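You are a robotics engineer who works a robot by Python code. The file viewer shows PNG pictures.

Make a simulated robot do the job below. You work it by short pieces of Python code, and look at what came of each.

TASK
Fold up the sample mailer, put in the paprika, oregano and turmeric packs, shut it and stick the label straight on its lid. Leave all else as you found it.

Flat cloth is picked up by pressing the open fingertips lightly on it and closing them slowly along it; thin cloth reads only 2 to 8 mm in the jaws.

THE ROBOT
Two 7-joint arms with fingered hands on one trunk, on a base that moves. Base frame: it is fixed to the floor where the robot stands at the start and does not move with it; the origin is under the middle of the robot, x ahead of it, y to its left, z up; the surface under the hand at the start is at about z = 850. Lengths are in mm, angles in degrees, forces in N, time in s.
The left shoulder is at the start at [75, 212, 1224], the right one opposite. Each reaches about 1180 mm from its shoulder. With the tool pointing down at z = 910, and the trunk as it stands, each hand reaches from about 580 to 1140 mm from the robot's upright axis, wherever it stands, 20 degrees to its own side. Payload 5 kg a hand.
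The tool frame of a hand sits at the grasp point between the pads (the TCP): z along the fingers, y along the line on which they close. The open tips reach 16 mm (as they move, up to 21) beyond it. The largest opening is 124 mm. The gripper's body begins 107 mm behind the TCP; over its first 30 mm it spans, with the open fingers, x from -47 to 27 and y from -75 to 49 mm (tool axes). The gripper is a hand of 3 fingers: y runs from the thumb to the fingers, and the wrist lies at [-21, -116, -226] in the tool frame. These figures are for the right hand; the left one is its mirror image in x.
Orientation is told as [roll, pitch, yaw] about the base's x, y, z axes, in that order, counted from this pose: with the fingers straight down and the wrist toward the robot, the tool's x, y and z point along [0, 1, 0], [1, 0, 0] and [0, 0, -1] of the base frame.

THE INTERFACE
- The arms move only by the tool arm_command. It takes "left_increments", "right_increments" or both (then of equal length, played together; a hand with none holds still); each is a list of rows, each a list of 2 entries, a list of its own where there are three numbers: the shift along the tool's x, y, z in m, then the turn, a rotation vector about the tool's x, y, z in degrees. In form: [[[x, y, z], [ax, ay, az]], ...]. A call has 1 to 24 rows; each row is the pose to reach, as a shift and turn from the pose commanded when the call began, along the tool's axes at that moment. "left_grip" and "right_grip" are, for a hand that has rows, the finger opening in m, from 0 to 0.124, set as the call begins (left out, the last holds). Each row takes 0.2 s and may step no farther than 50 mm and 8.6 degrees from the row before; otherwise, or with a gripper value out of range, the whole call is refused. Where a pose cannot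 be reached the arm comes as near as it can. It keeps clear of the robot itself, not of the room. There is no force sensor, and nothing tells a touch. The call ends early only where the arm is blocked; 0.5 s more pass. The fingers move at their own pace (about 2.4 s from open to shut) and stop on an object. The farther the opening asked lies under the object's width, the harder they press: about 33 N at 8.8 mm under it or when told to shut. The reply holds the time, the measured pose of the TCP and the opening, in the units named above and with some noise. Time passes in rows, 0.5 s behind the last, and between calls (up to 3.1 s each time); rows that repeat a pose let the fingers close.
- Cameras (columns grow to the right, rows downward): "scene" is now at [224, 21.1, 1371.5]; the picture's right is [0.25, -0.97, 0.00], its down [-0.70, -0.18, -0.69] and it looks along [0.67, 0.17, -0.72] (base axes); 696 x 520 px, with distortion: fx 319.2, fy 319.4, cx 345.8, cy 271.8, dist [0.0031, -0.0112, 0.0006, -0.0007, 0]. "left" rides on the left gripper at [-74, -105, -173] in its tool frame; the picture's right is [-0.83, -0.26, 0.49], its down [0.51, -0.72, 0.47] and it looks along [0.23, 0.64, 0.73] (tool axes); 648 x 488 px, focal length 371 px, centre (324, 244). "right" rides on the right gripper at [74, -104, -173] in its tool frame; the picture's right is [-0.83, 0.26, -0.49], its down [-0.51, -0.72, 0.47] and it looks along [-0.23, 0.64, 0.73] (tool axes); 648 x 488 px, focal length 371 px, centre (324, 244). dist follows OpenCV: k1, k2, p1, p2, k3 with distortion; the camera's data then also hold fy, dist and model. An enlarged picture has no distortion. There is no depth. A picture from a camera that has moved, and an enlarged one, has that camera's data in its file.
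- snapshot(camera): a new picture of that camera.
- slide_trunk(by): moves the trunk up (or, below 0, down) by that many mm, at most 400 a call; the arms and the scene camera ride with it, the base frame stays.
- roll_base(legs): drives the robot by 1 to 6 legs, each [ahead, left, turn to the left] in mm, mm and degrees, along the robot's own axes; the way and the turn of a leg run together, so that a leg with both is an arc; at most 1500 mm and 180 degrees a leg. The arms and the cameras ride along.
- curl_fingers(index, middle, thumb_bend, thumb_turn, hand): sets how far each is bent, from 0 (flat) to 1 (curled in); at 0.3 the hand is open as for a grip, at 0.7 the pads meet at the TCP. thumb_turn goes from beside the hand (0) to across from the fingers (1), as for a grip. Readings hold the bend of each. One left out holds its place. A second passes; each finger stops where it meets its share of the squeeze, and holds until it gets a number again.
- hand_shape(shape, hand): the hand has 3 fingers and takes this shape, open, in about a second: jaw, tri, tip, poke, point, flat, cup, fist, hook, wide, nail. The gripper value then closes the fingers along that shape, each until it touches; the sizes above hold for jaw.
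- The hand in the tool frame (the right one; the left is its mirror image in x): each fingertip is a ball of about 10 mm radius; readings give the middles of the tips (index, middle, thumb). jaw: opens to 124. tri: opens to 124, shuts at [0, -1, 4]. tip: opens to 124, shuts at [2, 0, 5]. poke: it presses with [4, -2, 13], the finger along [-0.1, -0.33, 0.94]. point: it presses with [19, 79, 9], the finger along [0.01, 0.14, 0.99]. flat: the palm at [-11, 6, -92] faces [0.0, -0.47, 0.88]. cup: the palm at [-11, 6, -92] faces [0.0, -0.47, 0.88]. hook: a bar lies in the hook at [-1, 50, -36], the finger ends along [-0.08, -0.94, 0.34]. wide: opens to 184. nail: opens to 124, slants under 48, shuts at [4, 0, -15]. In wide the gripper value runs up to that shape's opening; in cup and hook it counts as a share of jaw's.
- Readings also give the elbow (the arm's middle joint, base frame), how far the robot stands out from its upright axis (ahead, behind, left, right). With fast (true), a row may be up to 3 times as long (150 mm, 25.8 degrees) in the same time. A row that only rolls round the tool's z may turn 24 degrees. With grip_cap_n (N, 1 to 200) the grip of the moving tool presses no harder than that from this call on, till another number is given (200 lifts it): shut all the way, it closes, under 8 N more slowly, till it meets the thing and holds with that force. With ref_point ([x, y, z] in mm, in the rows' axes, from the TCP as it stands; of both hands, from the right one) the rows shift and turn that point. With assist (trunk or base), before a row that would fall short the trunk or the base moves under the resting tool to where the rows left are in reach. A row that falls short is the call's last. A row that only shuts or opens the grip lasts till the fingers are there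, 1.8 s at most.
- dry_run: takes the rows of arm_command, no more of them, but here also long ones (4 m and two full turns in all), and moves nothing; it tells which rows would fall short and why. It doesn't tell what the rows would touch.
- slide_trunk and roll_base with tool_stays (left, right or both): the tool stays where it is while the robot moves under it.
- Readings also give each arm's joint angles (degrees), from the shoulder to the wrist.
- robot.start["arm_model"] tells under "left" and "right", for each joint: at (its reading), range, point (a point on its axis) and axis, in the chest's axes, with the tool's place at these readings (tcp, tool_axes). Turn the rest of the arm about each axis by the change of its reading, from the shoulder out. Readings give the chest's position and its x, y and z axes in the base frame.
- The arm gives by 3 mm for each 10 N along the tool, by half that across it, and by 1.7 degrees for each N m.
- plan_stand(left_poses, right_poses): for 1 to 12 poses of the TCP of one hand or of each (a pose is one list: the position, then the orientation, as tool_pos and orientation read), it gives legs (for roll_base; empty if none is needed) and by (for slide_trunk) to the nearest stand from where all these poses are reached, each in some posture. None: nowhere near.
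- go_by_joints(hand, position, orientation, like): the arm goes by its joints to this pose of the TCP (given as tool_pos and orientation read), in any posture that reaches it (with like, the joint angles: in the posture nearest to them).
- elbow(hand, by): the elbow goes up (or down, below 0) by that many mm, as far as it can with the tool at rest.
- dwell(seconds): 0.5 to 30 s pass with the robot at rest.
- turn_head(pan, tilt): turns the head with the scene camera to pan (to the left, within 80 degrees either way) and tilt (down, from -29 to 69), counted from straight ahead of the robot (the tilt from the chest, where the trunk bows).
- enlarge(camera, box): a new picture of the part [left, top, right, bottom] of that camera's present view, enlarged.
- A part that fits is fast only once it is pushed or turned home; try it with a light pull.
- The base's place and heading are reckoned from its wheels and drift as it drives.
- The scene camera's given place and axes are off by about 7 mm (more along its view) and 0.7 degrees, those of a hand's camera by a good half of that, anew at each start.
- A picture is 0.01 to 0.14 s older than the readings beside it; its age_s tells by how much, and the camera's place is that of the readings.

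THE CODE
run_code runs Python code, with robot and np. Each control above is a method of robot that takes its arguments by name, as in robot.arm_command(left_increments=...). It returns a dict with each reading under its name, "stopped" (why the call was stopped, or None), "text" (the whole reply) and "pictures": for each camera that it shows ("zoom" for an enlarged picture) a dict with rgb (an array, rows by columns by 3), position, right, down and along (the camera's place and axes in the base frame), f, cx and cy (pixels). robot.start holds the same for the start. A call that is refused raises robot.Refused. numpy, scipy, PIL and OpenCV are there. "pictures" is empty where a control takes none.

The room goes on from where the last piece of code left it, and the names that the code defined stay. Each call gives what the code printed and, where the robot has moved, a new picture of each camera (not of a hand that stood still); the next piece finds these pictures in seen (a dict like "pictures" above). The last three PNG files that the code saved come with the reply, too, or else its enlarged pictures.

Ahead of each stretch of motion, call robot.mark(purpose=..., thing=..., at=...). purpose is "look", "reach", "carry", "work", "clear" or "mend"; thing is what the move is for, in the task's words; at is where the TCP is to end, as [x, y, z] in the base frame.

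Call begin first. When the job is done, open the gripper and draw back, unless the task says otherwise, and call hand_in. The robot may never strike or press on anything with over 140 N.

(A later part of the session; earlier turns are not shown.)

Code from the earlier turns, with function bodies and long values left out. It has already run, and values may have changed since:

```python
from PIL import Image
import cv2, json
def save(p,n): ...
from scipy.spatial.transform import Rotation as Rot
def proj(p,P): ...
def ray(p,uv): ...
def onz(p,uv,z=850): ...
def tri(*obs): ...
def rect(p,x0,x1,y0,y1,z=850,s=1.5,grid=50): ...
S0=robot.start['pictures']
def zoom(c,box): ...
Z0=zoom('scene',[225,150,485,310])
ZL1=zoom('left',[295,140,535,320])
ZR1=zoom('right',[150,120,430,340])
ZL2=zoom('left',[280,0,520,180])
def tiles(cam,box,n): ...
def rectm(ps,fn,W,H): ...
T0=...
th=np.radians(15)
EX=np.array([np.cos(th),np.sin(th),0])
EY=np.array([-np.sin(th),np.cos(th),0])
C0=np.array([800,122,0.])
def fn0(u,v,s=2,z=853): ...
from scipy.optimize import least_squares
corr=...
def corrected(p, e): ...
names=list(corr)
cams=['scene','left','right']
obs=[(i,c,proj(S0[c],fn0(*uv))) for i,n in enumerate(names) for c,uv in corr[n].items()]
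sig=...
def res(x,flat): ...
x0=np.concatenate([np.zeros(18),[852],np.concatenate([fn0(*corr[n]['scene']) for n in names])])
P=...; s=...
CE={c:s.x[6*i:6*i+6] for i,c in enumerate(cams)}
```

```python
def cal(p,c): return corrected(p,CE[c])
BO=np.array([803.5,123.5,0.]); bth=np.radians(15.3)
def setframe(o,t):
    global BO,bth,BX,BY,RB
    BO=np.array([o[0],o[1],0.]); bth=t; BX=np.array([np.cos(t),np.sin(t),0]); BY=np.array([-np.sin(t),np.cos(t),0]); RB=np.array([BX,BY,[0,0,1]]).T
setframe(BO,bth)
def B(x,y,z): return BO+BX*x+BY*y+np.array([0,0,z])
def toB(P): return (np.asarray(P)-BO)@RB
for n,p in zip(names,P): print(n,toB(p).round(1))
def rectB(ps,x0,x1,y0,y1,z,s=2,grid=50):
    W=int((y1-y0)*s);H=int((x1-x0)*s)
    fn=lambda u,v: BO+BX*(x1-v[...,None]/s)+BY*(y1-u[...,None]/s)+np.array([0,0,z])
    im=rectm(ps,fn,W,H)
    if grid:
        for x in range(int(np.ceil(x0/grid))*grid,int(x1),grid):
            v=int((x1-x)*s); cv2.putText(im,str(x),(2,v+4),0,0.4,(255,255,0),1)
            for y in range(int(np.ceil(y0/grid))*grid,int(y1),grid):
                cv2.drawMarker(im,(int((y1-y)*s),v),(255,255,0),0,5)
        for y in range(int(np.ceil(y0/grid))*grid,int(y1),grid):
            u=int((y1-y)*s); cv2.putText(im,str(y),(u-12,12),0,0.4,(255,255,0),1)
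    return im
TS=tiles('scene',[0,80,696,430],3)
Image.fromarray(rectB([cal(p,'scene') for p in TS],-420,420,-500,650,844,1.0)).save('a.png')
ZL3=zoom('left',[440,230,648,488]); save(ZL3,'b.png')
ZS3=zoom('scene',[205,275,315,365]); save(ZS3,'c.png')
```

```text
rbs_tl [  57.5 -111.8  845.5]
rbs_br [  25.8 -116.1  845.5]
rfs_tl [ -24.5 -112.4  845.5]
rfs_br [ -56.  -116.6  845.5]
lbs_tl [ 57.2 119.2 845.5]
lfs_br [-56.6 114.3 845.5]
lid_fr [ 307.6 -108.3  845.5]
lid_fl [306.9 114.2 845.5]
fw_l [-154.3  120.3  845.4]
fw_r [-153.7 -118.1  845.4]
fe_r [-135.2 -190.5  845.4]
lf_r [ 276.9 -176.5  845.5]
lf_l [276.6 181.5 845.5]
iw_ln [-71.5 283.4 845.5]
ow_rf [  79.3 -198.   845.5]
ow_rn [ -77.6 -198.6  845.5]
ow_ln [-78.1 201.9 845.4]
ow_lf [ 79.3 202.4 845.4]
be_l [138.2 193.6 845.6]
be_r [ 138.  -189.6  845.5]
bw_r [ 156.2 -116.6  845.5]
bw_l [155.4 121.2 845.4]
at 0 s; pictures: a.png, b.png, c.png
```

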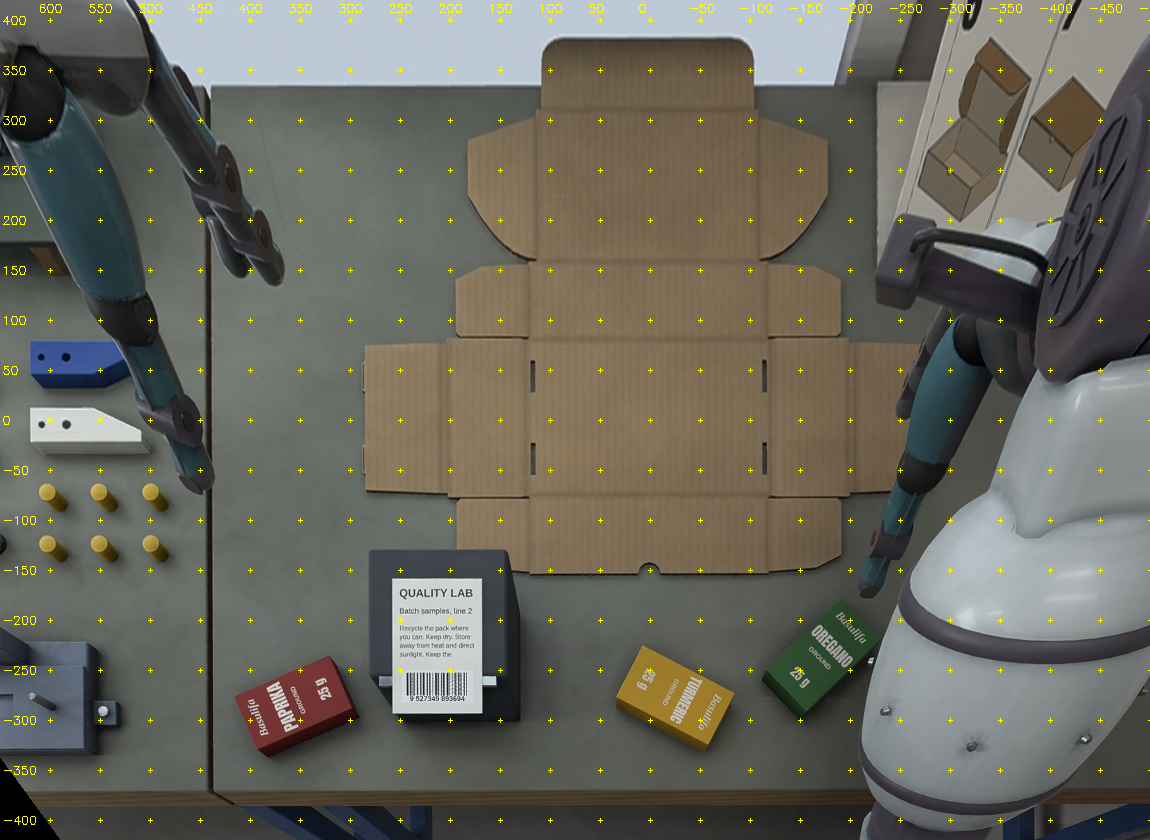

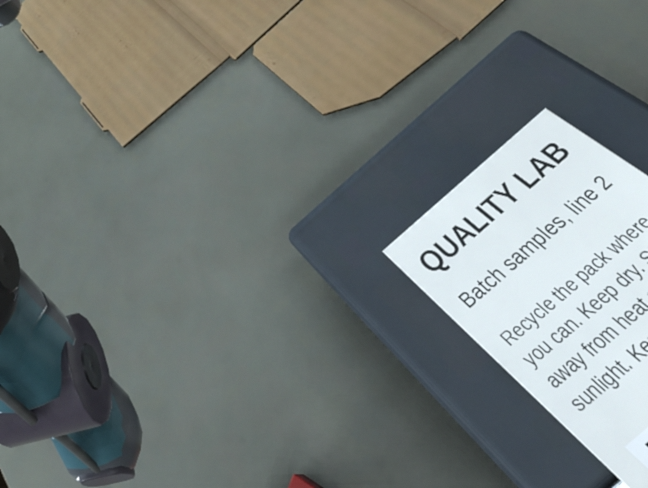

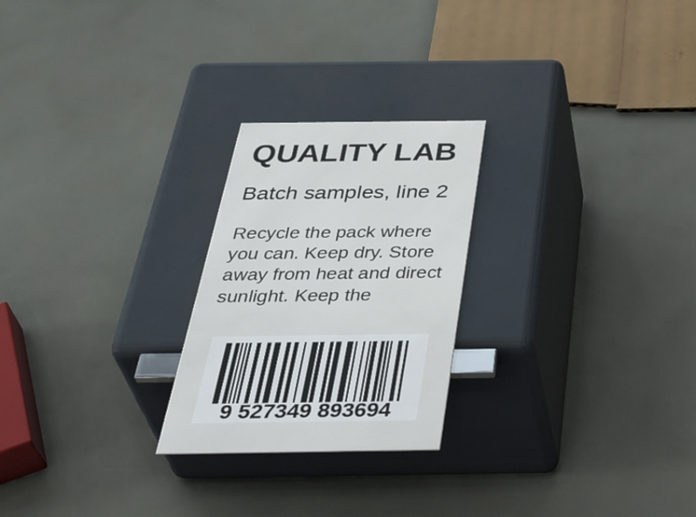

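```python
setframe(B(0.7,1.8,0),bth)
a,b=cal(ZL3,'left'),cal(ZS3,'scene')
for n,u,v in (('lab TL',(383,251),(241,123)),('lab TR',(545,108),(486,121)),('hold TL',(289,237),(193,63)),('hold TR',(520,30),(560,60))):
    X,e=tri((a,u),(b,v)); print(n,toB(X).round(1),e)
zl=tri((a,(383,251)),(b,(241,123)))[0][2]
for uv in ((156,454),(441,450),(135,355),(496,350),(112,352),(535,348)): print(uv,toB(onz(b,uv,zl)).round(1))
for uv in ((178,478),(556,472)): print(uv,toB(onz(b,uv,844)).round(1))
AM=robot.start['arm_model']
R0=np.array([[0,1,0],[1,0,0],[0,0,-1.]]).T
def Rof(o): return Rot.from_euler('xyz',o,degrees=True).as_matrix()@R0
def oof(R): return Rot.from_matrix(R@R0.T).as_euler('xyz',degrees=True)
ST=dict(robot.start)
def fk(h,q,st=None,pts=False):
    st=st or ST; m=AM[h]; R=np.eye(3); t=np.zeros(3); J=[]
    for i in range(7):
        p=np.array(m['point'][i]); ax=np.array(m['axis'][i]); ax=ax/np.linalg.norm(ax)
        J.append((R@p+t,R@ax))
        Ri=Rot.from_rotvec(ax*np.radians(q[i]-m['at'][i])).as_matrix()
        t=t+R@(p-Ri@p); R=R@Ri
    C=np.array(st['chest axes']).T; c=np.array(st['chest position'])
    P=C@(R@np.array(m['tcp'])+t)+c; RR=C@R@np.array(m['tool_axes']).T
    if pts: return P,RR,[(C@p+c,C@a) for p,a in J]
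    return P,RR
def ik(h,P,R,q0=None,st=None,w=0.02):
    st=st or ST; q0=np.array(st[h+'_joint angles'] if q0 is None else q0,float); rg=np.array(AM[h]['range'])
    def f(q):
        p,r=fk(h,q,st); return np.concatenate([p-P,np.degrees(Rot.from_matrix(r@R.T).as_rotvec())*3,(q-q0)*w])
    s=least_squares(f,np.clip(q0,rg[:,0]+1.1,rg[:,1]-1.1),bounds=(rg[:,0]+1,rg[:,1]-1))
    return s.x,np.linalg.norm(s.fun[:3]),np.linalg.norm(s.fun[3:6])/3
for h in ('left','right'):
    P_,R_,J=fk(h,ST[h+'_joint angles'],pts=True); print(P_.round(1),oof(R_).round(1),[j[0].round(0).tolist() for j in J])
import inspect
print([m for m in dir(robot) if not m.startswith('_')])
```

```text
lab TL [-220.9  226.4  919.7] [0.0, 0.0]
lab TR [-220.6  149.7  919.1] [0.1, 0.1]
hold TL [-195.3  247.5  918.9] [0.4, 0.4]
hold TR [-194.1  129.   917.3] [0.2, 0.2]
(156, 454) [-336.1  225.9  919.7]
(441, 450) [-336.2  148.9  919.7]
(135, 355) [-304.9  239.1  919.7]
(496, 350) [-304.9  137.4  919.7]
(112, 352) [-303.9  245.9  919.7]
(535, 348) [-304.4  126.4  919.7]
(178, 478) [-302.3  246.7  844. ]
(556, 472) [-302.1  128.5  844. ]
[ 567.   365.4 1032.7] [ 0.  0. -0.] [[76.0, 128.0, 1225.0], [76.0, 212.0, 1225.0], [101.0, 328.0, 1144.0], [192.0, 600.0, 969.0], [294.0, 547.0, 1059.0], [451.0, 387.0, 1258.0], [484.0, 387.0, 1214.0]]
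[684.  -99.1 959.5] [-0.   0.1  0. ] [[76.0, -128.0, 1225.0], [76.0, -212.0, 1225.0], [146.0, -225.0, 1101.0], [341.0, -246.0, 826.0], [435.0, -204.0, 930.0], [568.0, -120.0, 1185.0], [601.0, -120.0, 1141.0]]
['Refused', 'start']
at 0 s; pictures: none, as the robot has not moved
```

```python
save(zoom('scene',[120,150,260,275]),'a.png')
save(zoom('left',[270,370,420,488]),'b.png')
save(zoom('left',[200,150,360,280]),'c.png')
```

```text
at 0 s; pictures: a.png, b.png, c.png
```

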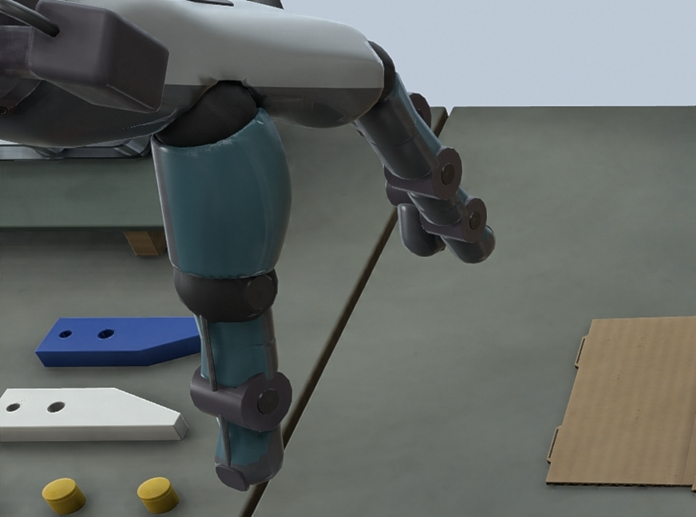

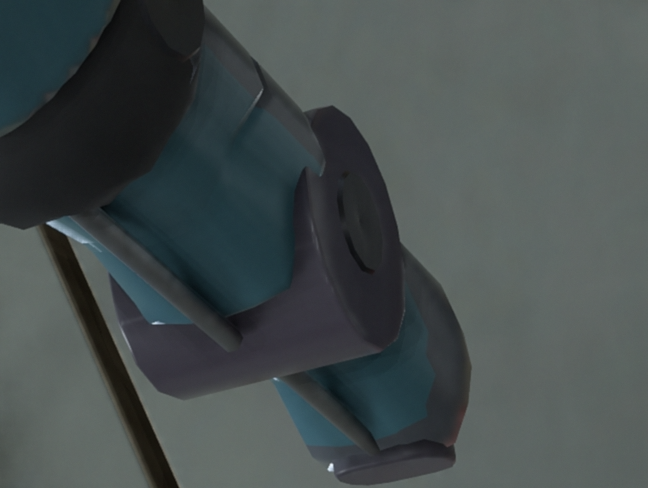

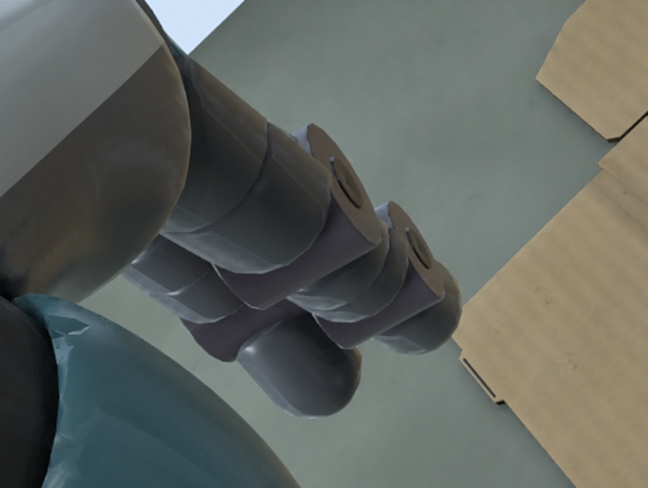

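```python
from scipy.spatial.transform import Slerp
def Rb(yaw=0,tilt=0,roll=0):
    return RB@Rot.from_euler('xyz',[roll,-tilt,yaw],degrees=True).as_matrix()@R0
CMD={h:(np.array(ST[h+'_tool_pos'],float),Rof(ST[h+'_orientation'])) for h in ('left','right')}
def ang(Ra,Rb_): return np.degrees(np.linalg.norm(Rot.from_matrix(Ra.T@Rb_).as_rotvec()))
def rows_of(h,poses):
    P0,Rc=CMD[h]
    return [[(Rc.T@(P-P0)/1000).tolist(),np.degrees(Rot.from_matrix(Rc.T@R).as_rotvec()).tolist()] for P,R in poses]
def dense(start,wps,n=40):
    out=[start]
    for P,R in wps:
        P0,Ra=out[-1]; sl=Slerp([0,1],Rot.from_matrix([Ra,R]))
        for t in np.linspace(0,1,n+1)[1:]: out.append((P0+(np.asarray(P)-P0)*t,sl(t).as_matrix()))
    return out
def path(h,wps,v=35,w=7,n=None,ease=0.35,start=None):
    d=dense(start or CMD[h],wps)
    c=np.cumsum([0]+[max(np.linalg.norm(b[0]-a[0])/v,ang(a[1],b[1])/w)+1e-9 for a,b in zip(d,d[1:])])
    if n is None: n=max(1,int(np.ceil(c[-1]*(1+ease*0.5))))
    t=np.linspace(0,1,n+1)[1:]; t=(1-ease)*t+ease*(3*t*t-2*t**3)
    sl=Slerp(c,Rot.from_matrix([x[1] for x in d])); Ps=np.array([x[0] for x in d])
    s=np.clip(t*c[-1],0,c[-1])
    return [(np.array([np.interp(k,c,Ps[:,i]) for i in range(3)]),sl(k).as_matrix()) for k in s]
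LOG=[]
def upd(r):
    for k,v in r.items():
        if k!='pictures': ST[k]=v
    LOG.append(r); return r
def meas(h): return np.array(ST[h+'_tool_pos'],float),Rof(ST[h+'_orientation'])
def tips(h):
    P,R=meas(h); return np.array([P+R@np.array(t) for t in ST[h+'_fingertips']])
def report(hs=('left','right')):
    for h in hs:
        P,R=meas(h)
        print(h,'tcpB',toB(P).round(1),'err',((P-CMD[h][0])@RB).round(1),round(ang(R,CMD[h][1]),1),'grip',ST[h+'_grip_width'],ST[h+'_shape'],'tipsT',ST[h+'_fingertips'])
        print('   tipsB',toB(tips(h)).round(1).tolist(),'q',ST[h+'_joint angles'],'elbowB',toB(ST[h+'_elbow']).round(0))
def move(left=None,right=None,lg=None,rg=None,quiet=False,**kw):
    n=max(len(left or []),len(right or [])); seq={}
    for h,p in (('left',left),('right',right)):
        if p: seq[h]=list(p)+[p[-1]]*(n-len(p))
    k=int(np.ceil(n/24)); m=int(np.ceil(n/k))
    for i in range(0,n,m):
        a=dict(kw)
        for h in seq: a[h+'_increments']=rows_of(h,seq[h][i:i+m])
        if i==0:
            if lg is not None: a['left_grip']=lg/1000
            if rg is not None: a['right_grip']=rg/1000
        r=upd(robot.arm_command(**a))
        for h in seq: CMD[h]=seq[h][i:i+m][-1]
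        if r['stopped']:
            print('STOPPED',r['stopped']); print(r['text']); break
    if not quiet: report(tuple(seq))
    return r
def dry(left=None,right=None):
    a={}
    n=max(len(left or []),len(right or []))
    for h,p in (('left',left),('right',right)):
        if p: a[h+'_increments']=rows_of(h,list(p)+[p[-1]]*(n-len(p)))
    print(robot.dry_run(**a)['text'])
def mark(purpose,thing,P): robot.mark(purpose=purpose,thing=thing,at=[float(round(x,1)) for x in P])
def follow(h,poses,show=True):
    q=np.array(ST[h+'_joint angles'],float); worst=0
    for P,R in poses:
        q,e,er=ik(h,P,R,q); worst=max(worst,e,er)
    _,_,J=fk(h,q,pts=True)
    if show: print(h,'worst',round(worst,1),'q',q.round(0),'elbow',toB(J[3][0]).round(0),'wrist',toB(J[5][0]).round(0))
    return q
for yaw,tilt in ((90,0),(90,20),(60,10),(75,30)):
    p=path('right',[(B(10,-70,900),Rb(yaw,tilt))]); follow('right',p); dry(right=p[-1:])
for yaw,tilt in ((0,0),(0,15),(0,30)):
    p=path('left',[(B(-150,45,880),Rb(yaw,tilt))]); follow('left',p); dry(left=p[-1:])
```

```text
right worst 0.0 q [  84.   -1.  -23.   61.   58. -104.  -70.] elbow [-387. -224.  983.] wrist [  31. -186. 1126.]
every row is in reach
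right fingertips at the last pose, as now bent (base frame): [[805.0, 126.0, 896.0], [829.0, 134.0, 895.0], [851.0, -9.0, 898.0]]
right worst 0.0 q [  82.   -1.  -14.   56.   70. -102.  -76.] elbow [-398. -227.  966.] wrist [  31. -256. 1072.]
every row is in reach
right fingertips at the last pose, as now bent (base frame): [[805.0, 124.0, 921.0], [829.0, 132.0, 920.0], [850.0, -4.0, 874.0]]
right worst 0.0 q [ 73.   1. -17.  79.  52. -90. -46.] elbow [-445. -229.  907.] wrist [ -48. -213. 1102.]
every row is in reach
right fingertips at the last pose, as now bent (base frame): [[841.0, 131.0, 908.0], [866.0, 126.0, 908.0], [814.0, -8.0, 886.0]]
right worst 0.0 q [ 73.   1.  -9.  68.  73. -91. -67.] elbow [-445. -228.  907.] wrist [ -24. -281. 1037.]
every row is in reach
right fingertips at the last pose, as now bent (base frame): [[823.0, 124.0, 932.0], [848.0, 125.0, 932.0], [833.0, -1.0, 862.0]]
left worst 0.0 q [  58.   28.  -35.  127.   12. -110.   55.] elbow [-395.  415.  864.] wrist [-266.   66. 1106.]
every row is in reach
left fingertips at the last pose, as now bent (base frame): [[719.0, 140.0, 876.0], [712.0, 164.0, 875.0], [579.0, 110.0, 879.0]]
left worst 0.0 q [  51.   29.  -38.  132.   -6. -101.   55.] elbow [-437.  428.  840.] wrist [-320.   66. 1068.]
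every row is in reach
left fingertips at the last pose, as now bent (base frame): [[717.0, 139.0, 895.0], [711.0, 164.0, 894.0], [581.0, 111.0, 860.0]]
left worst 0.0 q [ 43.  28. -39. 133. -25. -89.  55.] elbow [-494.  437.  813.] wrist [-363.   66. 1017.]
every row is in reach
left fingertips at the last pose, as now bent (base frame): [[712.0, 138.0, 912.0], [705.0, 162.0, 912.0], [589.0, 113.0, 843.0]]
at 0 s; pictures: scene
```

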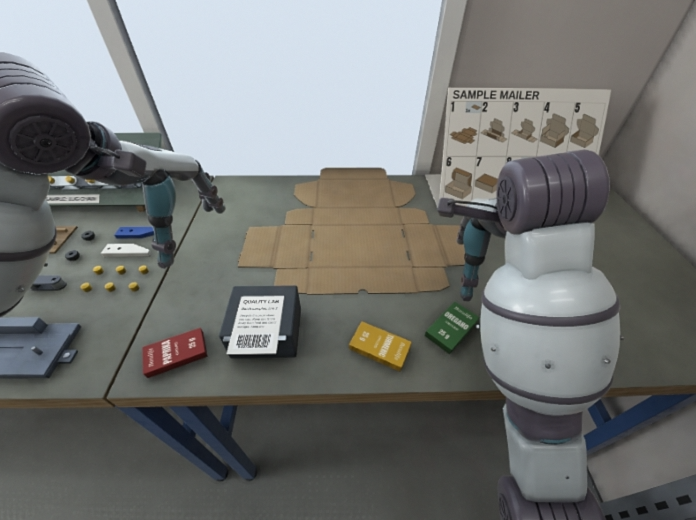

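```python
PICS=[]
def keep(r):
    if r.get('pictures'): PICS.append(r['pictures'])
mark('reach','sample mailer',meas('right')[0]+[0,0,130])
r=upd(robot.slide_trunk(by=130)); print(r['text'])
```

```text
clock: 2.1
left_tool_pos: [567.7, 366.9, 1160.8]
left_orientation: [0.2, 0.1, 0.0]
left_grip_width: 123.8
left_shape: jaw
left_bend: [0.3, 0.3, 0.3, 0.97]
left_fingertips: [[-8.7, 70.5, 3.7], [16.5, 71.7, 5.0], [-0.2, -72.3, 2.0]]
left_joint angles: [35.4, 59.7, -7.8, 128.1, 54.0, -93.2, 35.8]
left_elbow: [154.6, 621.3, 1162.3]
right_tool_pos: [684.9, -99.4, 1087.6]
right_orientation: [-0.1, 0.0, 0.0]
right_grip_width: 123.9
right_shape: jaw
right_bend: [0.3, 0.3, 0.3, 0.97]
right_fingertips: [[8.7, 71.0, 4.4], [-16.0, 71.9, 4.5], [-0.4, -71.6, 2.3]]
right_joint angles: [42.3, 3.8, -14.5, 114.3, 2.5, -108.3, 15.5]
right_elbow: [298.0, -235.8, 979.1]
trunk travel left (down, up): [-549.0, 14.0]
robot x, y, heading: [1.2, 0.1, -0.1]
stands out: [780.0, 260.0, 720.0, 304.0]
chest position: [-2.0, 0.1, 1369.0]
chest axes: [[0.9837, -0.0001, -0.1797], [0.0, 1.0, -0.0001], [0.1797, 0.0001, 0.9837]]
head pan, tilt: [14.2, 46.4]
at 2 s; pictures: scene, right, left
```

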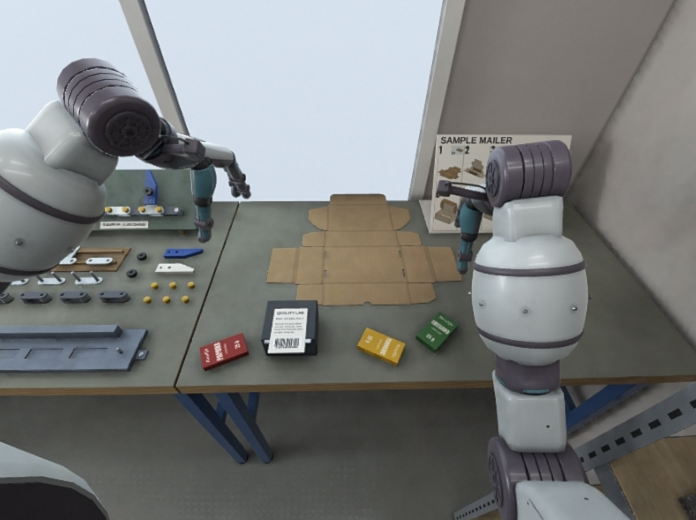

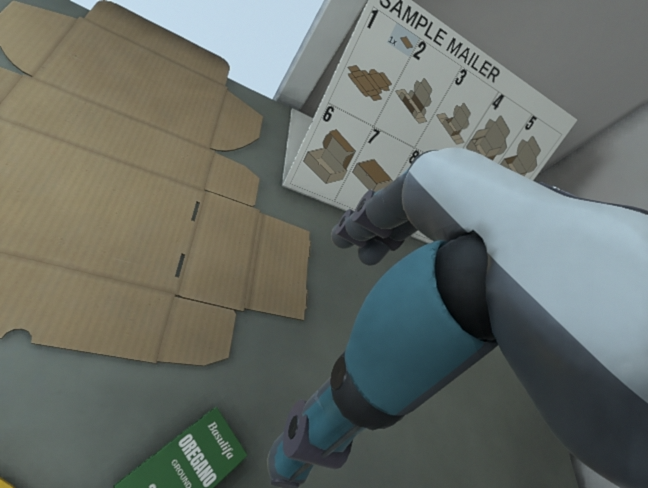

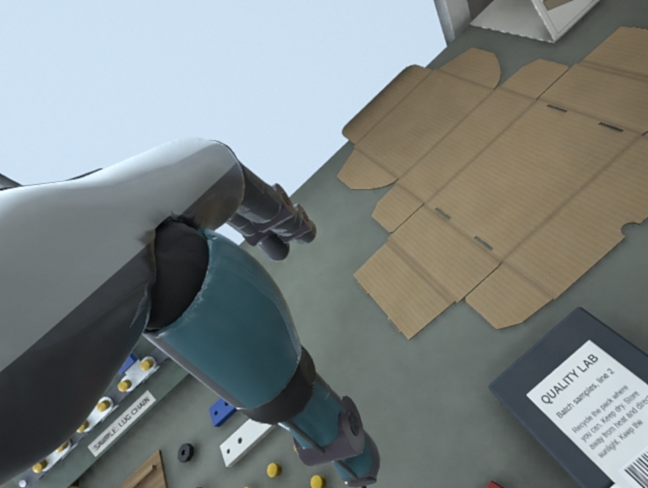

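```python
from scipy.ndimage import map_coordinates, gaussian_filter
T1={'scene':tiles('scene',[255,185,470,315],2),'left':tiles('left',[330,20,648,350],2),'right':tiles('right',[0,0,330,380],2)}
V={'f0':(-154.7,14),'f1':(-154.7,118),'e0':(-153,121),'e1':(-148.5,167),'e2':(-135.5,191.5),'e3':(-85,191.5),
   'i0':(-74.5,208),'i1':(-72,281.5),'i2':(72,281.5),'i3':(74.5,208),
   'b0':(85,191.5),'b1':(137.5,191.5),'b2':(150,167),'b3':(153,121),
   'l0':(225,179),'l1':(276,179),'l2':(299,112),'t0':(309,104),'t1':(350,104),
   's0':(25.5,113),'s1':(57,113),'s2':(57,117.5),'s3':(25.5,117.5),'u0':(-57,113),'u1':(-25.5,113),'u2':(-25.5,117.5),'u3':(-57,117.5)}
# segments with the cardboard on a known side (sign +1: cardboard to the right of a->b seen with x up, y left)
SEG=[('f0','f1',.05,.95),('e0','e1',.1,.9),('e1','e2',.15,.85),('e2','e3',.1,.9),('i0','i1',.1,.9),('i1','i2',.37,.63),('i2','i3',.1,.9),('b0','b1',.1,.9),('b1','b2',.15,.85),('b2','b3',.1,.7),('l0','l1',.1,.9),('l1','l2',.1,.85),('t0','t1',.05,.5)]
vn=[k for k in V if k[0] not in 'su']
def chroma(p):
    if '_c' not in p:
        a=np.asarray(p['rgb'],float); p['_c']=gaussian_filter(a[...,0]-0.5*a[...,1]-0.5*a[...,2],0.8)
    return p['_c']
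def find_edges(p,c,V,pose,rng=4.0,segs=None):
    q=cal(p,c); out=[]; im=chroma(p); h,w=im.shape
    o,t,z=pose; ex=np.array([np.cos(t),np.sin(t),0]); ey=np.array([-np.sin(t),np.cos(t),0]); O=np.array([o[0],o[1],z])
    for a,b,t0,t1 in (segs or SEG):
        for sg in (1,-1):
            A=np.array(V[a]);Bb=np.array(V[b]); d=(Bb-A)/np.linalg.norm(Bb-A); nrm=np.array([-d[1],d[0]])
            for tt in np.linspace(t0,t1,5):
                m=A+(Bb-A)*tt; ss=np.linspace(-rng,rng,int(rng*16)+1); pts=m+ss[:,None]*nrm
                W=O+pts[:,:1]*ex+sg*pts[:,1:]*ey; uv=proj(q,W)
                if uv.min()<4 or uv[:,0].max()>w-4 or uv[:,1].max()>h-4: continue
                v=map_coordinates(im,[uv[:,1],uv[:,0]],order=1)
                hi=np.median(v[:8]); lo=np.median(v[-8:])
                if hi<18 or lo>8 or lo<-14: continue
                thr=(hi+max(lo,2))/2; k=np.argmax(v<thr)
                if k<4: continue
                f=(v[k-1]-thr)/(v[k-1]-v[k]); out.append((a,b,sg,uv[k-1]+f*(uv[k]-uv[k-1])))
    return out
def fit_blank(views,V,poses,freeV=True,freeE=True,rng=4.0):
    # views: (picture, camera, pose index, shot id)
    ob=[(p,c,k,sid,find_edges(p,c,V,poses[k],rng)) for p,c,k,sid in views]; ob=[o for o in ob if o[4]]
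    sids=sorted({o[3] for o in ob}); nP=len(poses)
    V0=np.array([V[k] for k in vn],float)
    def unpack(x):
        E={c:x[6*i:6*i+6] for i,c in enumerate(cams)}; z=x[18]; ps=x[19:19+3*nP].reshape(-1,3); j=19+3*nP
        Vv=x[j:j+2*len(vn)].reshape(-1,2); j+=2*len(vn); return E,z,ps,Vv,x[j:].reshape(-1,6)
    pre=[(np.array([vn.index(e[0]) for e in o[4]]),np.array([vn.index(e[1]) for e in o[4]]),np.array([e[2] for e in o[4]]),np.array([e[3] for e in o[4]])) for o in ob]
    def res(x):
        E,z,ps,Vv,N=unpack(x); r=[]
        for (p,c,k,sid,_),(ia,ib,sg,uv) in zip(ob,pre):
            q=corrected(p,E[c]+N[sids.index(sid)]); t=np.radians(ps[k,2]); ex=np.array([np.cos(t),np.sin(t),0]); ey=np.array([-np.sin(t),np.cos(t),0]); O=np.array([ps[k,0],ps[k,1],z])
            a=proj(q,O+Vv[ia,:1]*ex+(sg*Vv[ia,1])[:,None]*ey); b=proj(q,O+Vv[ib,:1]*ex+(sg*Vv[ib,1])[:,None]*ey)
            d=b-a; d/=np.linalg.norm(d,axis=1)[:,None]; r.append(((uv-a)[:,0]*d[:,1]-(uv-a)[:,1]*d[:,0])/1.0)
        r+=[E[c]/sig[c] for c in cams]+[((Vv-V0)/(1.5 if freeV else 0.05)).ravel(),(N/np.array([.3,.3,.3,.05,.05,.05])).ravel()]
        return np.concatenate(r)
    x0=np.concatenate([CE[c] for c in cams]+[[poses[0][2]]]+[[p[0][0],p[0][1],np.degrees(p[1])] for p in poses]+[V0.ravel(),np.zeros(6*len(sids))])
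    s=least_squares(res,x0,loss='soft_l1',x_scale='jac'); E,z,ps,Vv,N=unpack(s.x)
    cov=np.linalg.pinv(s.jac.T@s.jac)
    print('n',sum(len(o[4]) for o in ob),'rms',np.sqrt(np.mean(s.fun**2)).round(2),'z',round(z,2),'+-',np.sqrt(cov[18,18]).round(2),'poses',ps.round(2).tolist(),np.sqrt(np.diag(cov)[19:22]).round(2))
    for c in cams: print(c,E[c].round(2))
    V2=dict(V); V2.update({k:tuple(v.round(2)) for k,v in zip(vn,Vv)})
    return E,V2,[(p[:2],np.radians(p[2]),z) for p in ps]
views=[(p,c,0,c+'0') for c in cams for p in T0[c]]+[(p,c,0,c+'1') for c in cams for p in T1[c]]
poses=[(BO[:2],bth,845.5)]
for rng in (7,4,3):
    CE,V,poses=fit_blank(views,V,poses,rng=rng)
print({k:tuple(map(float,v)) for k,v in V.items()})
```

```text
n 455 rms 0.79 z 845.06 +- 2.47 poses [[803.78, 124.9, 15.47]] [2.35 2.42 0.18]
scene [ 2.42  0.43 -0.37 -0.34  0.51 -0.29]
left [ 2.2   0.14 -0.07  0.02  0.17  0.01]
right [-1.17 -2.69 -2.09 -0.23 -0.06 -0.02]
n 456 rms 0.38 z 845.15 +- 2.5 poses [[803.83, 124.59, 15.49]] [2.3  2.47 0.17]
scene [ 2.94  0.03 -0.63 -0.36  0.5  -0.31]
left [ 2.29 -0.08 -0.17  0.    0.18 -0.  ]
right [-1.77 -2.22 -2.15 -0.18  0.05 -0.04]
n 433 rms 0.27 z 845.51 +- 2.51 poses [[803.9, 124.92, 15.49]] [2.29 2.48 0.17]
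scene [ 2.67  0.18 -0.38 -0.32  0.5  -0.3 ]
left [ 2.28 -0.23 -0.39  0.    0.14  0.01]
right [-1.97 -2.15 -2.06 -0.12  0.05 -0.02]
{'f0': (-154.43, 14.0), 'f1': (-154.49, 118.0), 'e0': (-152.4, 120.96), 'e1': (-149.1, 166.24), 'e2': (-136.39, 191.33), 'e3': (-85.0, 191.34), 'i0': (-74.3, 207.99), 'i1': (-71.03, 281.73), 'i2': (71.91, 281.96), 'i3': (74.63, 208.0), 'b0': (85.0, 191.44), 'b1': (137.23, 191.4), 'b2': (149.97, 166.29), 'b3': (153.19, 121.02), 'l0': (225.0, 178.94), 'l1': (275.3, 178.84), 'l2': (299.08, 112.04), 't0': (309.01, 105.89), 't1': (350.01, 105.54), 's0': (25.5, 113.0), 's1': (57.0, 113.0), 's2': (57.0, 117.5), 's3': (25.5, 117.5), 'u0': (-57.0, 113.0), 'u1': (-25.5, 113.0), 'u2': (-25.5, 117.5), 'u3': (-57.0, 117.5)}
at 2 s; pictures: 079_zoom.png, 080_zoom.png, 081_zoom.png
```

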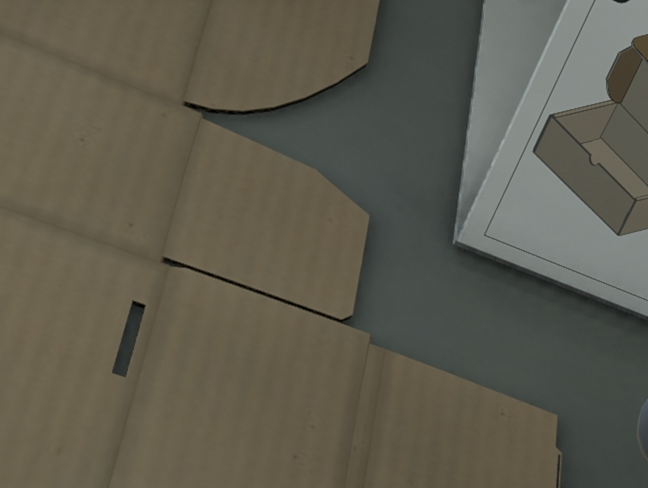

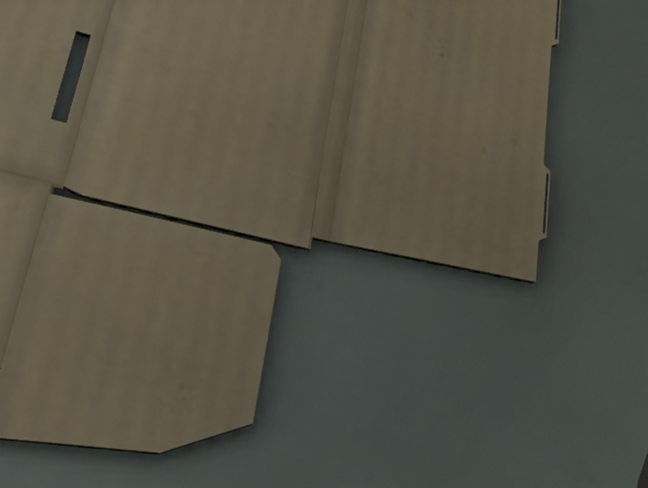

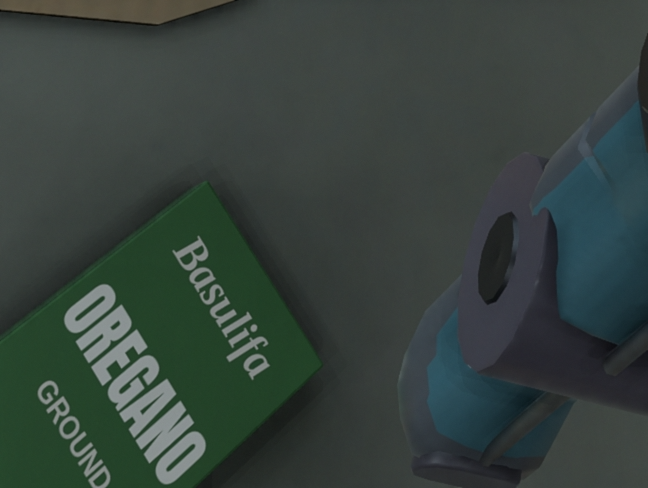

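```python
setframe(poses[0][0],poses[0][1])
mark('reach','sample mailer',B(-15,-99,1088))
r=upd(robot.roll_base(legs=[[119,-76,15.5]])); print(r['text'])
r=upd(robot.turn_head(pan=0,tilt=50)); print(r['text'][-500:])
```

```text
clock: 4.1
left_tool_pos: [573.3, 449.5, 1160.9]
left_orientation: [0.0, 0.3, 15.9]
left_grip_width: 123.8
left_shape: jaw
left_bend: [0.3, 0.3, 0.3, 0.97]
left_fingertips: [[-8.7, 70.5, 3.7], [16.5, 71.7, 5.0], [-0.2, -72.3, 2.0]]
left_joint angles: [35.3, 59.7, -7.6, 128.1, 54.3, -93.3, 35.9]
left_elbow: [105.7, 584.4, 1157.4]
right_tool_pos: [812.0, 34.9, 1087.7]
right_orientation: [-0.1, -0.1, 16.0]
right_grip_width: 123.9
right_shape: jaw
right_bend: [0.3, 0.3, 0.3, 0.97]
right_fingertips: [[8.7, 71.0, 4.4], [-16.0, 71.9, 4.5], [-0.4, -71.6, 2.3]]
right_joint angles: [42.3, 3.8, -14.4, 114.3, 2.6, -108.4, 15.5]
right_elbow: [480.4, -199.0, 977.9]
trunk travel left (down, up): [-549.0, 14.0]
robot x, y, heading: [126.4, -59.3, 15.9]
stands out: [778.0, 260.0, 720.0, 304.0]
chest position: [126.2, -56.9, 1370.0]
chest axes: [[0.946, 0.2705, -0.1785], [-0.2749, 0.9615, 0.0001], [0.1716, 0.049, 0.9839]]
head pan, tilt: [14.2, 46.4]
: jaw
right_bend: [0.3, 0.3, 0.3, 0.97]
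right_fingertips: [[8.7, 71.0, 4.4], [-16.0, 71.9, 4.5], [-0.4, -71.6, 2.3]]
right_joint angles: [42.3, 3.8, -14.4, 114.3, 2.6, -108.4, 15.5]
right_elbow: [480.4, -199.0, 977.9]
trunk travel left (down, up): [-549.0, 14.0]
robot x, y, heading: [126.4, -59.3, 15.9]
stands out: [778.0, 260.0, 720.0, 304.0]
chest position: [126.1, -56.9, 1370.0]
chest axes: [[0.946, 0.2707, -0.1784], [-0.2751, 0.9614, 0.0], [0.1715, 0.0491, 0.984]]
head pan, tilt: [0.0, 50.0]
at 5 s; pictures: scene, right, left
```

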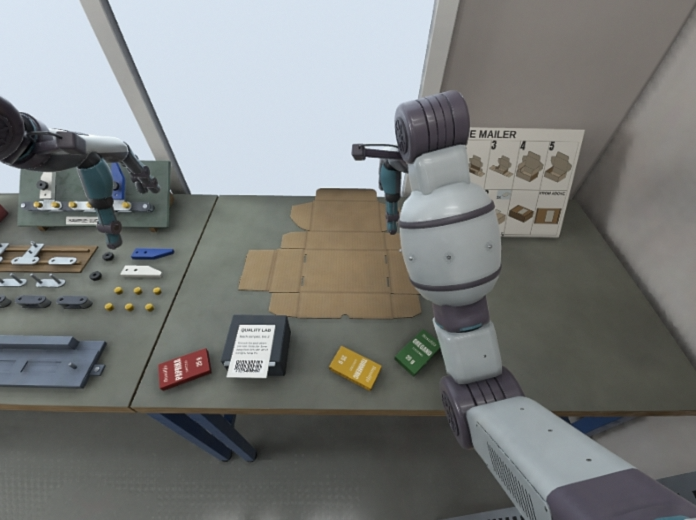

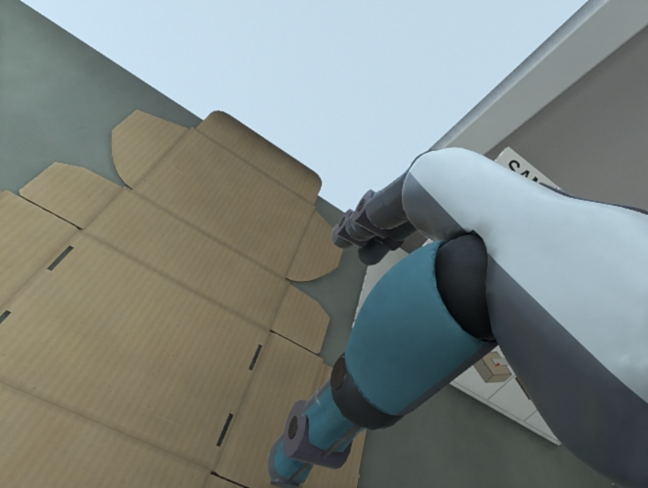

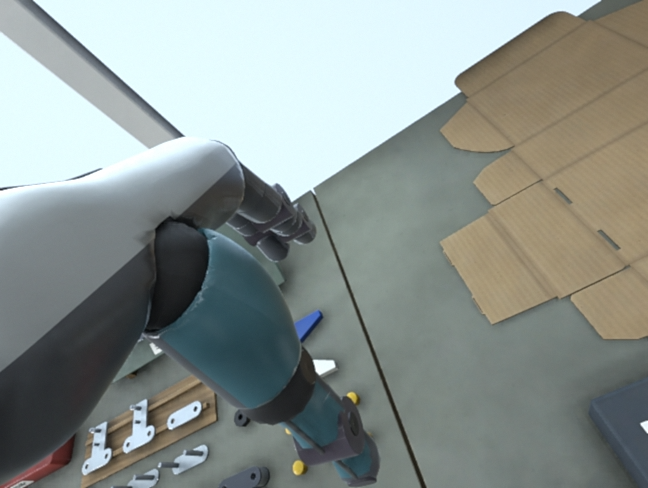

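```python
T2={'scene':tiles('scene',[230,180,430,325],2),'left':tiles('left',[430,0,648,350],1),'right':tiles('right',[0,100,350,488],2)}
views+=[(p,c,1,c+'2') for c in cams for p in T2[c]]
poses=[poses[0],poses[0]]
for rng in (8,4,3):
    CE,V,poses=fit_blank(views,V,poses,rng=rng)
setframe(poses[1][0],poses[1][1])
save(zoom('scene',[485,175,585,245]),'a.png')
for h in CMD: CMD[h]=meas(h)
report()
```

```text
n 632 rms 0.78 z 844.9 +- 2.44 poses [[803.77, 124.96, 15.45], [803.33, 125.41, 15.51]] [2.16 2.31 0.17]
scene [ 2.2   0.03  0.17 -0.36  0.55 -0.28]
left [ 1.96 -0.19  0.25  0.06  0.17  0.04]
right [-1.72 -3.64 -2.25 -0.34 -0.04  0.02]
n 614 rms 0.46 z 845.26 +- 2.48 poses [[803.68, 125.09, 15.46], [803.24, 125.65, 15.52]] [2.17 2.34 0.17]
scene [ 2.21 -0.08  0.64 -0.35  0.54 -0.29]
left [ 1.93 -0.37  0.23  0.05  0.17  0.03]
right [-2.16 -3.67 -2.59 -0.31 -0.    0.02]
n 588 rms 0.38 z 845.0 +- 2.49 poses [[803.27, 124.82, 15.47], [802.79, 125.45, 15.53]] [2.15 2.37 0.17]
scene [ 2.45  0.55  1.33 -0.34  0.53 -0.29]
left [ 1.96 -0.66 -0.04 -0.01  0.22  0.04]
right [-2.23 -3.59 -2.3  -0.35 -0.02  0.  ]
left tcpB [-134.4  373.8 1161. ] err [0. 0. 0.] 0.0 grip 123.8 jaw tipsT [[-8.7, 70.5, 3.7], [16.5, 71.7, 5.0], [-0.2, -72.3, 2.0]]
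   tipsB [[-63.8, 365.7, 1157.1], [-62.9, 390.9, 1155.7], [-206.7, 373.0, 1159.3]] q [35.3, 59.7, -7.6, 128.1, 54.3, -93.2, 35.9] elbowB [-552.  631. 1160.]
right tcpB [ -15.4  -89.4 1087.9] err [0. 0. 0.] 0.0 grip 123.9 jaw tipsT [[8.7, 71.0, 4.4], [-16.0, 71.9, 4.5], [-0.4, -71.6, 2.3]]
   tipsB [[55.5, -80.1, 1083.6], [56.6, -104.8, 1083.6], [-87.0, -90.4, 1085.5]] q [42.3, 3.8, -14.4, 114.3, 2.6, -108.4, 15.5] elbowB [-397. -226.  978.]
at 5 s; pictures: a.png
```

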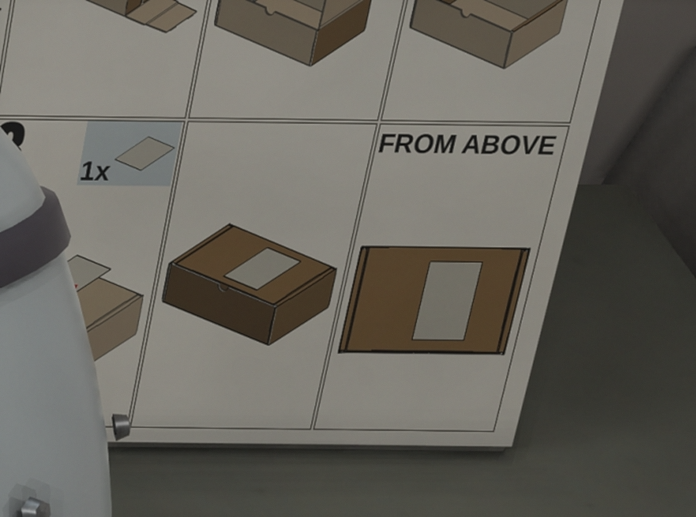

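```python
ZCARD=zoom('scene',[525,200,570,234])
ZT=845.0
mark('reach','sample mailer',B(-150,60,880))
r=upd(robot.hand_shape(shape='nail',hand='left'))
pl=path('left',[(B(-145,110,975),Rb(0,8)),(B(-150,60,885),Rb(0,10))])
pr=path('right',[(B(5,-75,885),Rb(90,0))],n=len(pl))
print(len(pl)); follow('left',pl); follow('right',pr)
r=move(pl,pr,lg=40,rg=55)
```

```text
15
left worst 0.0 q [ 27.  30. -48. 125.  -4. -83.  54.] elbow [-539.  436.  964.] wrist [-303.   81. 1087.]
right worst 0.0 q [ 44.  13. -18.  80.  57. -96. -66.] elbow [-388. -299.  997.] wrist [  26. -191. 1111.]
left tcpB [-151.    60.9  885.1] err [-1.   0.9  0.1] 0.5 grip 40.1 nail tipsT [[-3.4, 29.7, -13.0], [13.5, -3.3, -56.8], [-3.4, -31.4, -17.1]]
   tipsB [[-124.0, 57.5, 903.0], [-164.1, 74.0, 940.6], [-184.9, 57.3, 896.5]] q [26.6, 30.1, -47.4, 124.9, -4.7, -83.4, 54.2] elbowB [-544.  433.  962.]
right tcpB [  5.5 -73.8 884.8] err [ 0.5  1.2 -0.2] 0.4 grip 55.2 jaw tipsT [[7.6, 37.1, 4.6], [-15.7, 37.0, 4.7], [-0.5, -38.2, 3.8]]
   tipsB [[-1.9, -36.7, 880.4], [21.4, -36.9, 880.3], [5.9, -112.0, 880.8]] q [47.0, 19.2, -27.9, 79.9, 65.9, -88.7, -62.0] elbowB [-379. -345. 1018.]
at 11 s; pictures: scene, right, left, 099_zoom.png
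```

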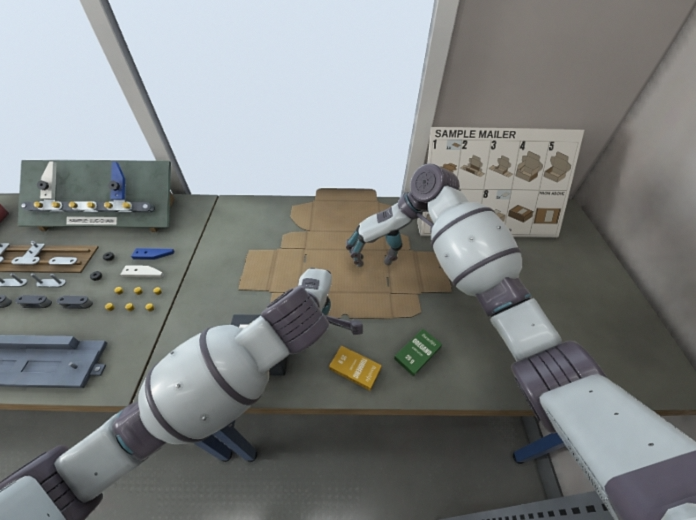

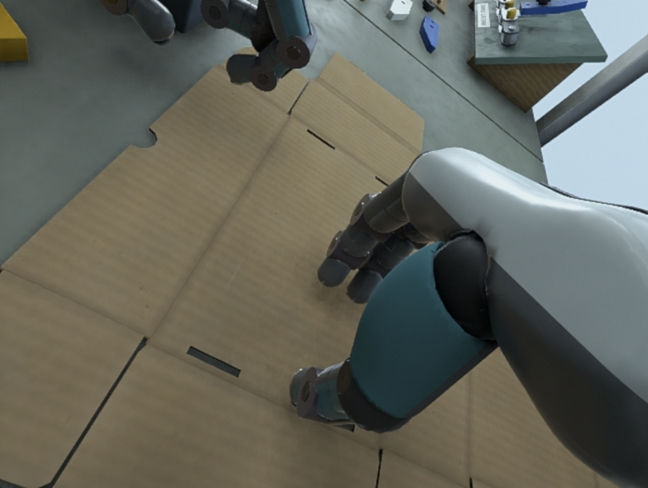

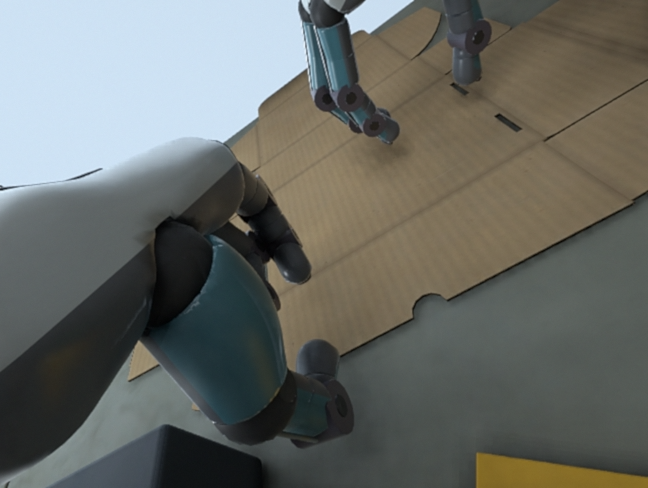

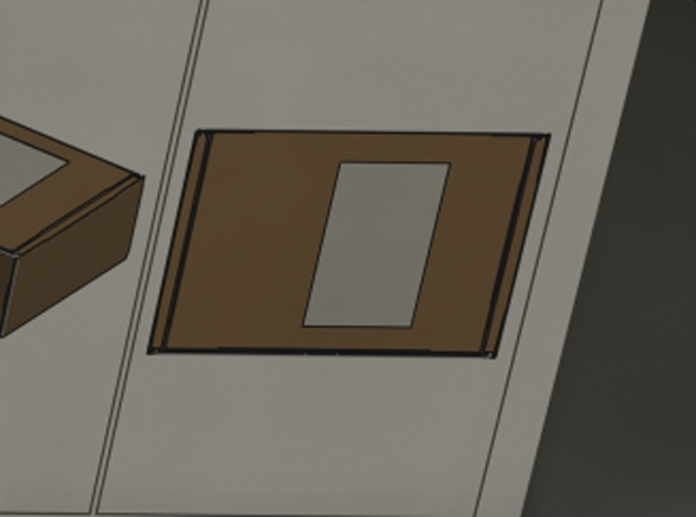

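```python
T3={'left':tiles('left',[260,0,648,380],2),'right':tiles('right',[0,30,440,488],2)}
views+=[(p,c,1,c+'3') for c in T3 for p in T3[c]]
for rng in (6,3):
    CE,V,poses=fit_blank(views,V,poses,rng=rng)
setframe(poses[1][0],poses[1][1])
def draw_tips(p,c,hs=('left','right'),rad=10):
    q=cal(p,c); im=np.ascontiguousarray(p['rgb']).astype(np.uint8).copy()
    for h in hs:
        for t in tips(h):
            d=(t-q['position'])@q['along']
            if d<20: continue
            uv=proj(q,t); 
            if np.abs(uv).max()<5000: cv2.circle(im,tuple(int(round(x)) for x in uv),int(rad*q['f']/d),(0,255,0),1); cv2.drawMarker(im,tuple(int(round(x)) for x in uv),(0,255,0),0,5)
    return im
Image.fromarray(draw_tips(zoom('right',[90,0,320,120]),'right')).save('a.png')
Image.fromarray(draw_tips(zoom('left',[220,230,420,460]),'left')).save('b.png')
Image.fromarray(draw_tips(zoom('left',[290,10,500,160]),'left')).save('c.png')
report()
```

```text
n 663 rms 0.75 z 851.75 +- 2.22 poses [[798.74, 125.51, 15.61], [799.28, 125.68, 15.68]] [1.43 1.18 0.12]
scene [ 2.48 -0.58 -4.32 -0.3   0.43 -0.4 ]
left [ 2.    0.12 -6.66  0.02  0.06 -0.08]
right [-0.8  -3.24 -8.89 -0.15 -0.07 -0.08]
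n 621 rms 0.42 z 852.63 +- 2.13 poses [[797.77, 125.82, 15.62], [798.15, 126.03, 15.69]] [0.88 0.78 0.12]
scene [ 2.12 -0.46 -3.9  -0.3   0.42 -0.41]
left [ 1.59  0.2  -7.2  -0.01  0.09 -0.07]
right [-1.64 -3.54 -9.7  -0.18 -0.04 -0.08]
left tcpB [-146.5   59.5  885.1] err [-1.   0.9  0.1] 0.5 grip 40.1 nail tipsT [[-3.4, 29.7, -13.0], [13.5, -3.3, -56.8], [-3.4, -31.4, -17.1]]
   tipsB [[-119.5, 56.0, 903.0], [-159.6, 72.6, 940.6], [-180.4, 56.0, 896.5]] q [26.6, 30.1, -47.4, 124.9, -4.7, -83.4, 54.2] elbowB [-538.  432.  962.]
right tcpB [  9.7 -75.7 884.8] err [ 0.5  1.2 -0.2] 0.4 grip 55.2 jaw tipsT [[7.6, 37.1, 4.6], [-15.7, 37.0, 4.7], [-0.5, -38.2, 3.8]]
   tipsB [[2.3, -38.5, 880.4], [25.6, -38.7, 880.3], [9.9, -113.8, 880.8]] q [47.0, 19.2, -27.9, 79.9, 65.9, -88.7, -62.0] elbowB [-375. -346. 1018.]
at 11 s; pictures: a.png, b.png, c.png
```

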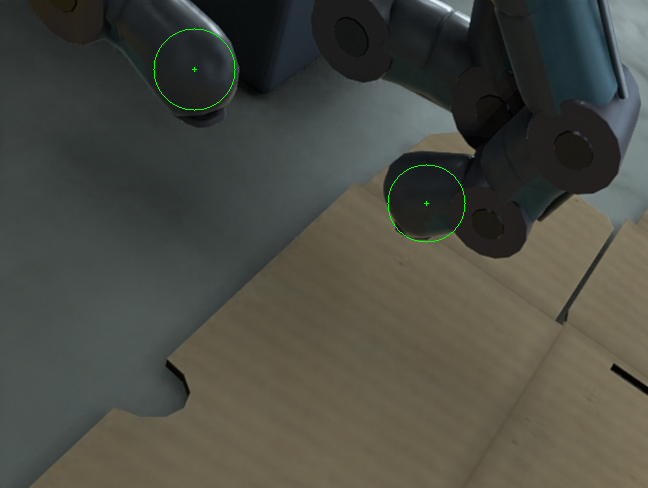

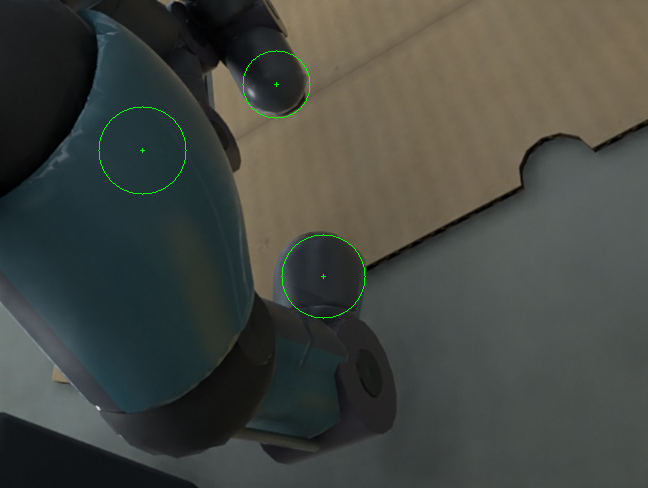

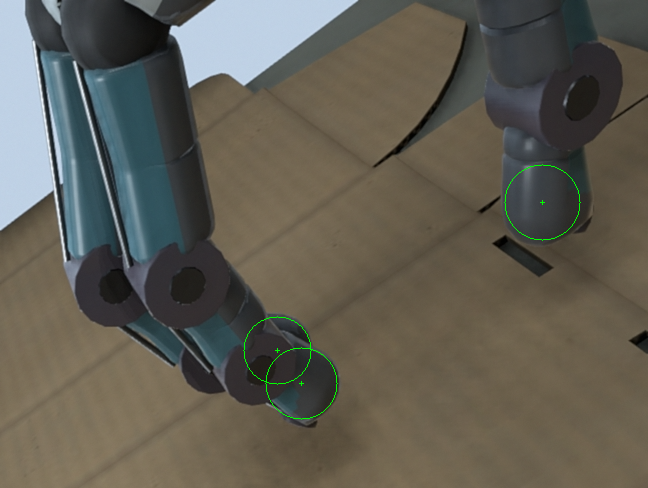

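```python
mark('work','sample mailer',B(9,-77,862))
P,R=CMD['right']
r=move(right=path('right',[(np.array([P[0],P[1],865.]),R)],v=8))
```

```text
right tcpB [  9.5 -77.4 868.2] err [ 0.4 -0.5  3.2] 0.5 grip 55.3 jaw tipsT [[7.6, 37.1, 4.6], [-15.7, 37.0, 4.7], [-0.5, -38.2, 3.8]]
   tipsB [[2.2, -40.2, 863.8], [25.5, -40.5, 863.8], [9.7, -115.6, 864.2]] q [46.4, 19.0, -28.1, 78.6, 65.6, -87.5, -63.4] elbowB [-380. -343. 1018.]
at 12 s; pictures: scene, right
```

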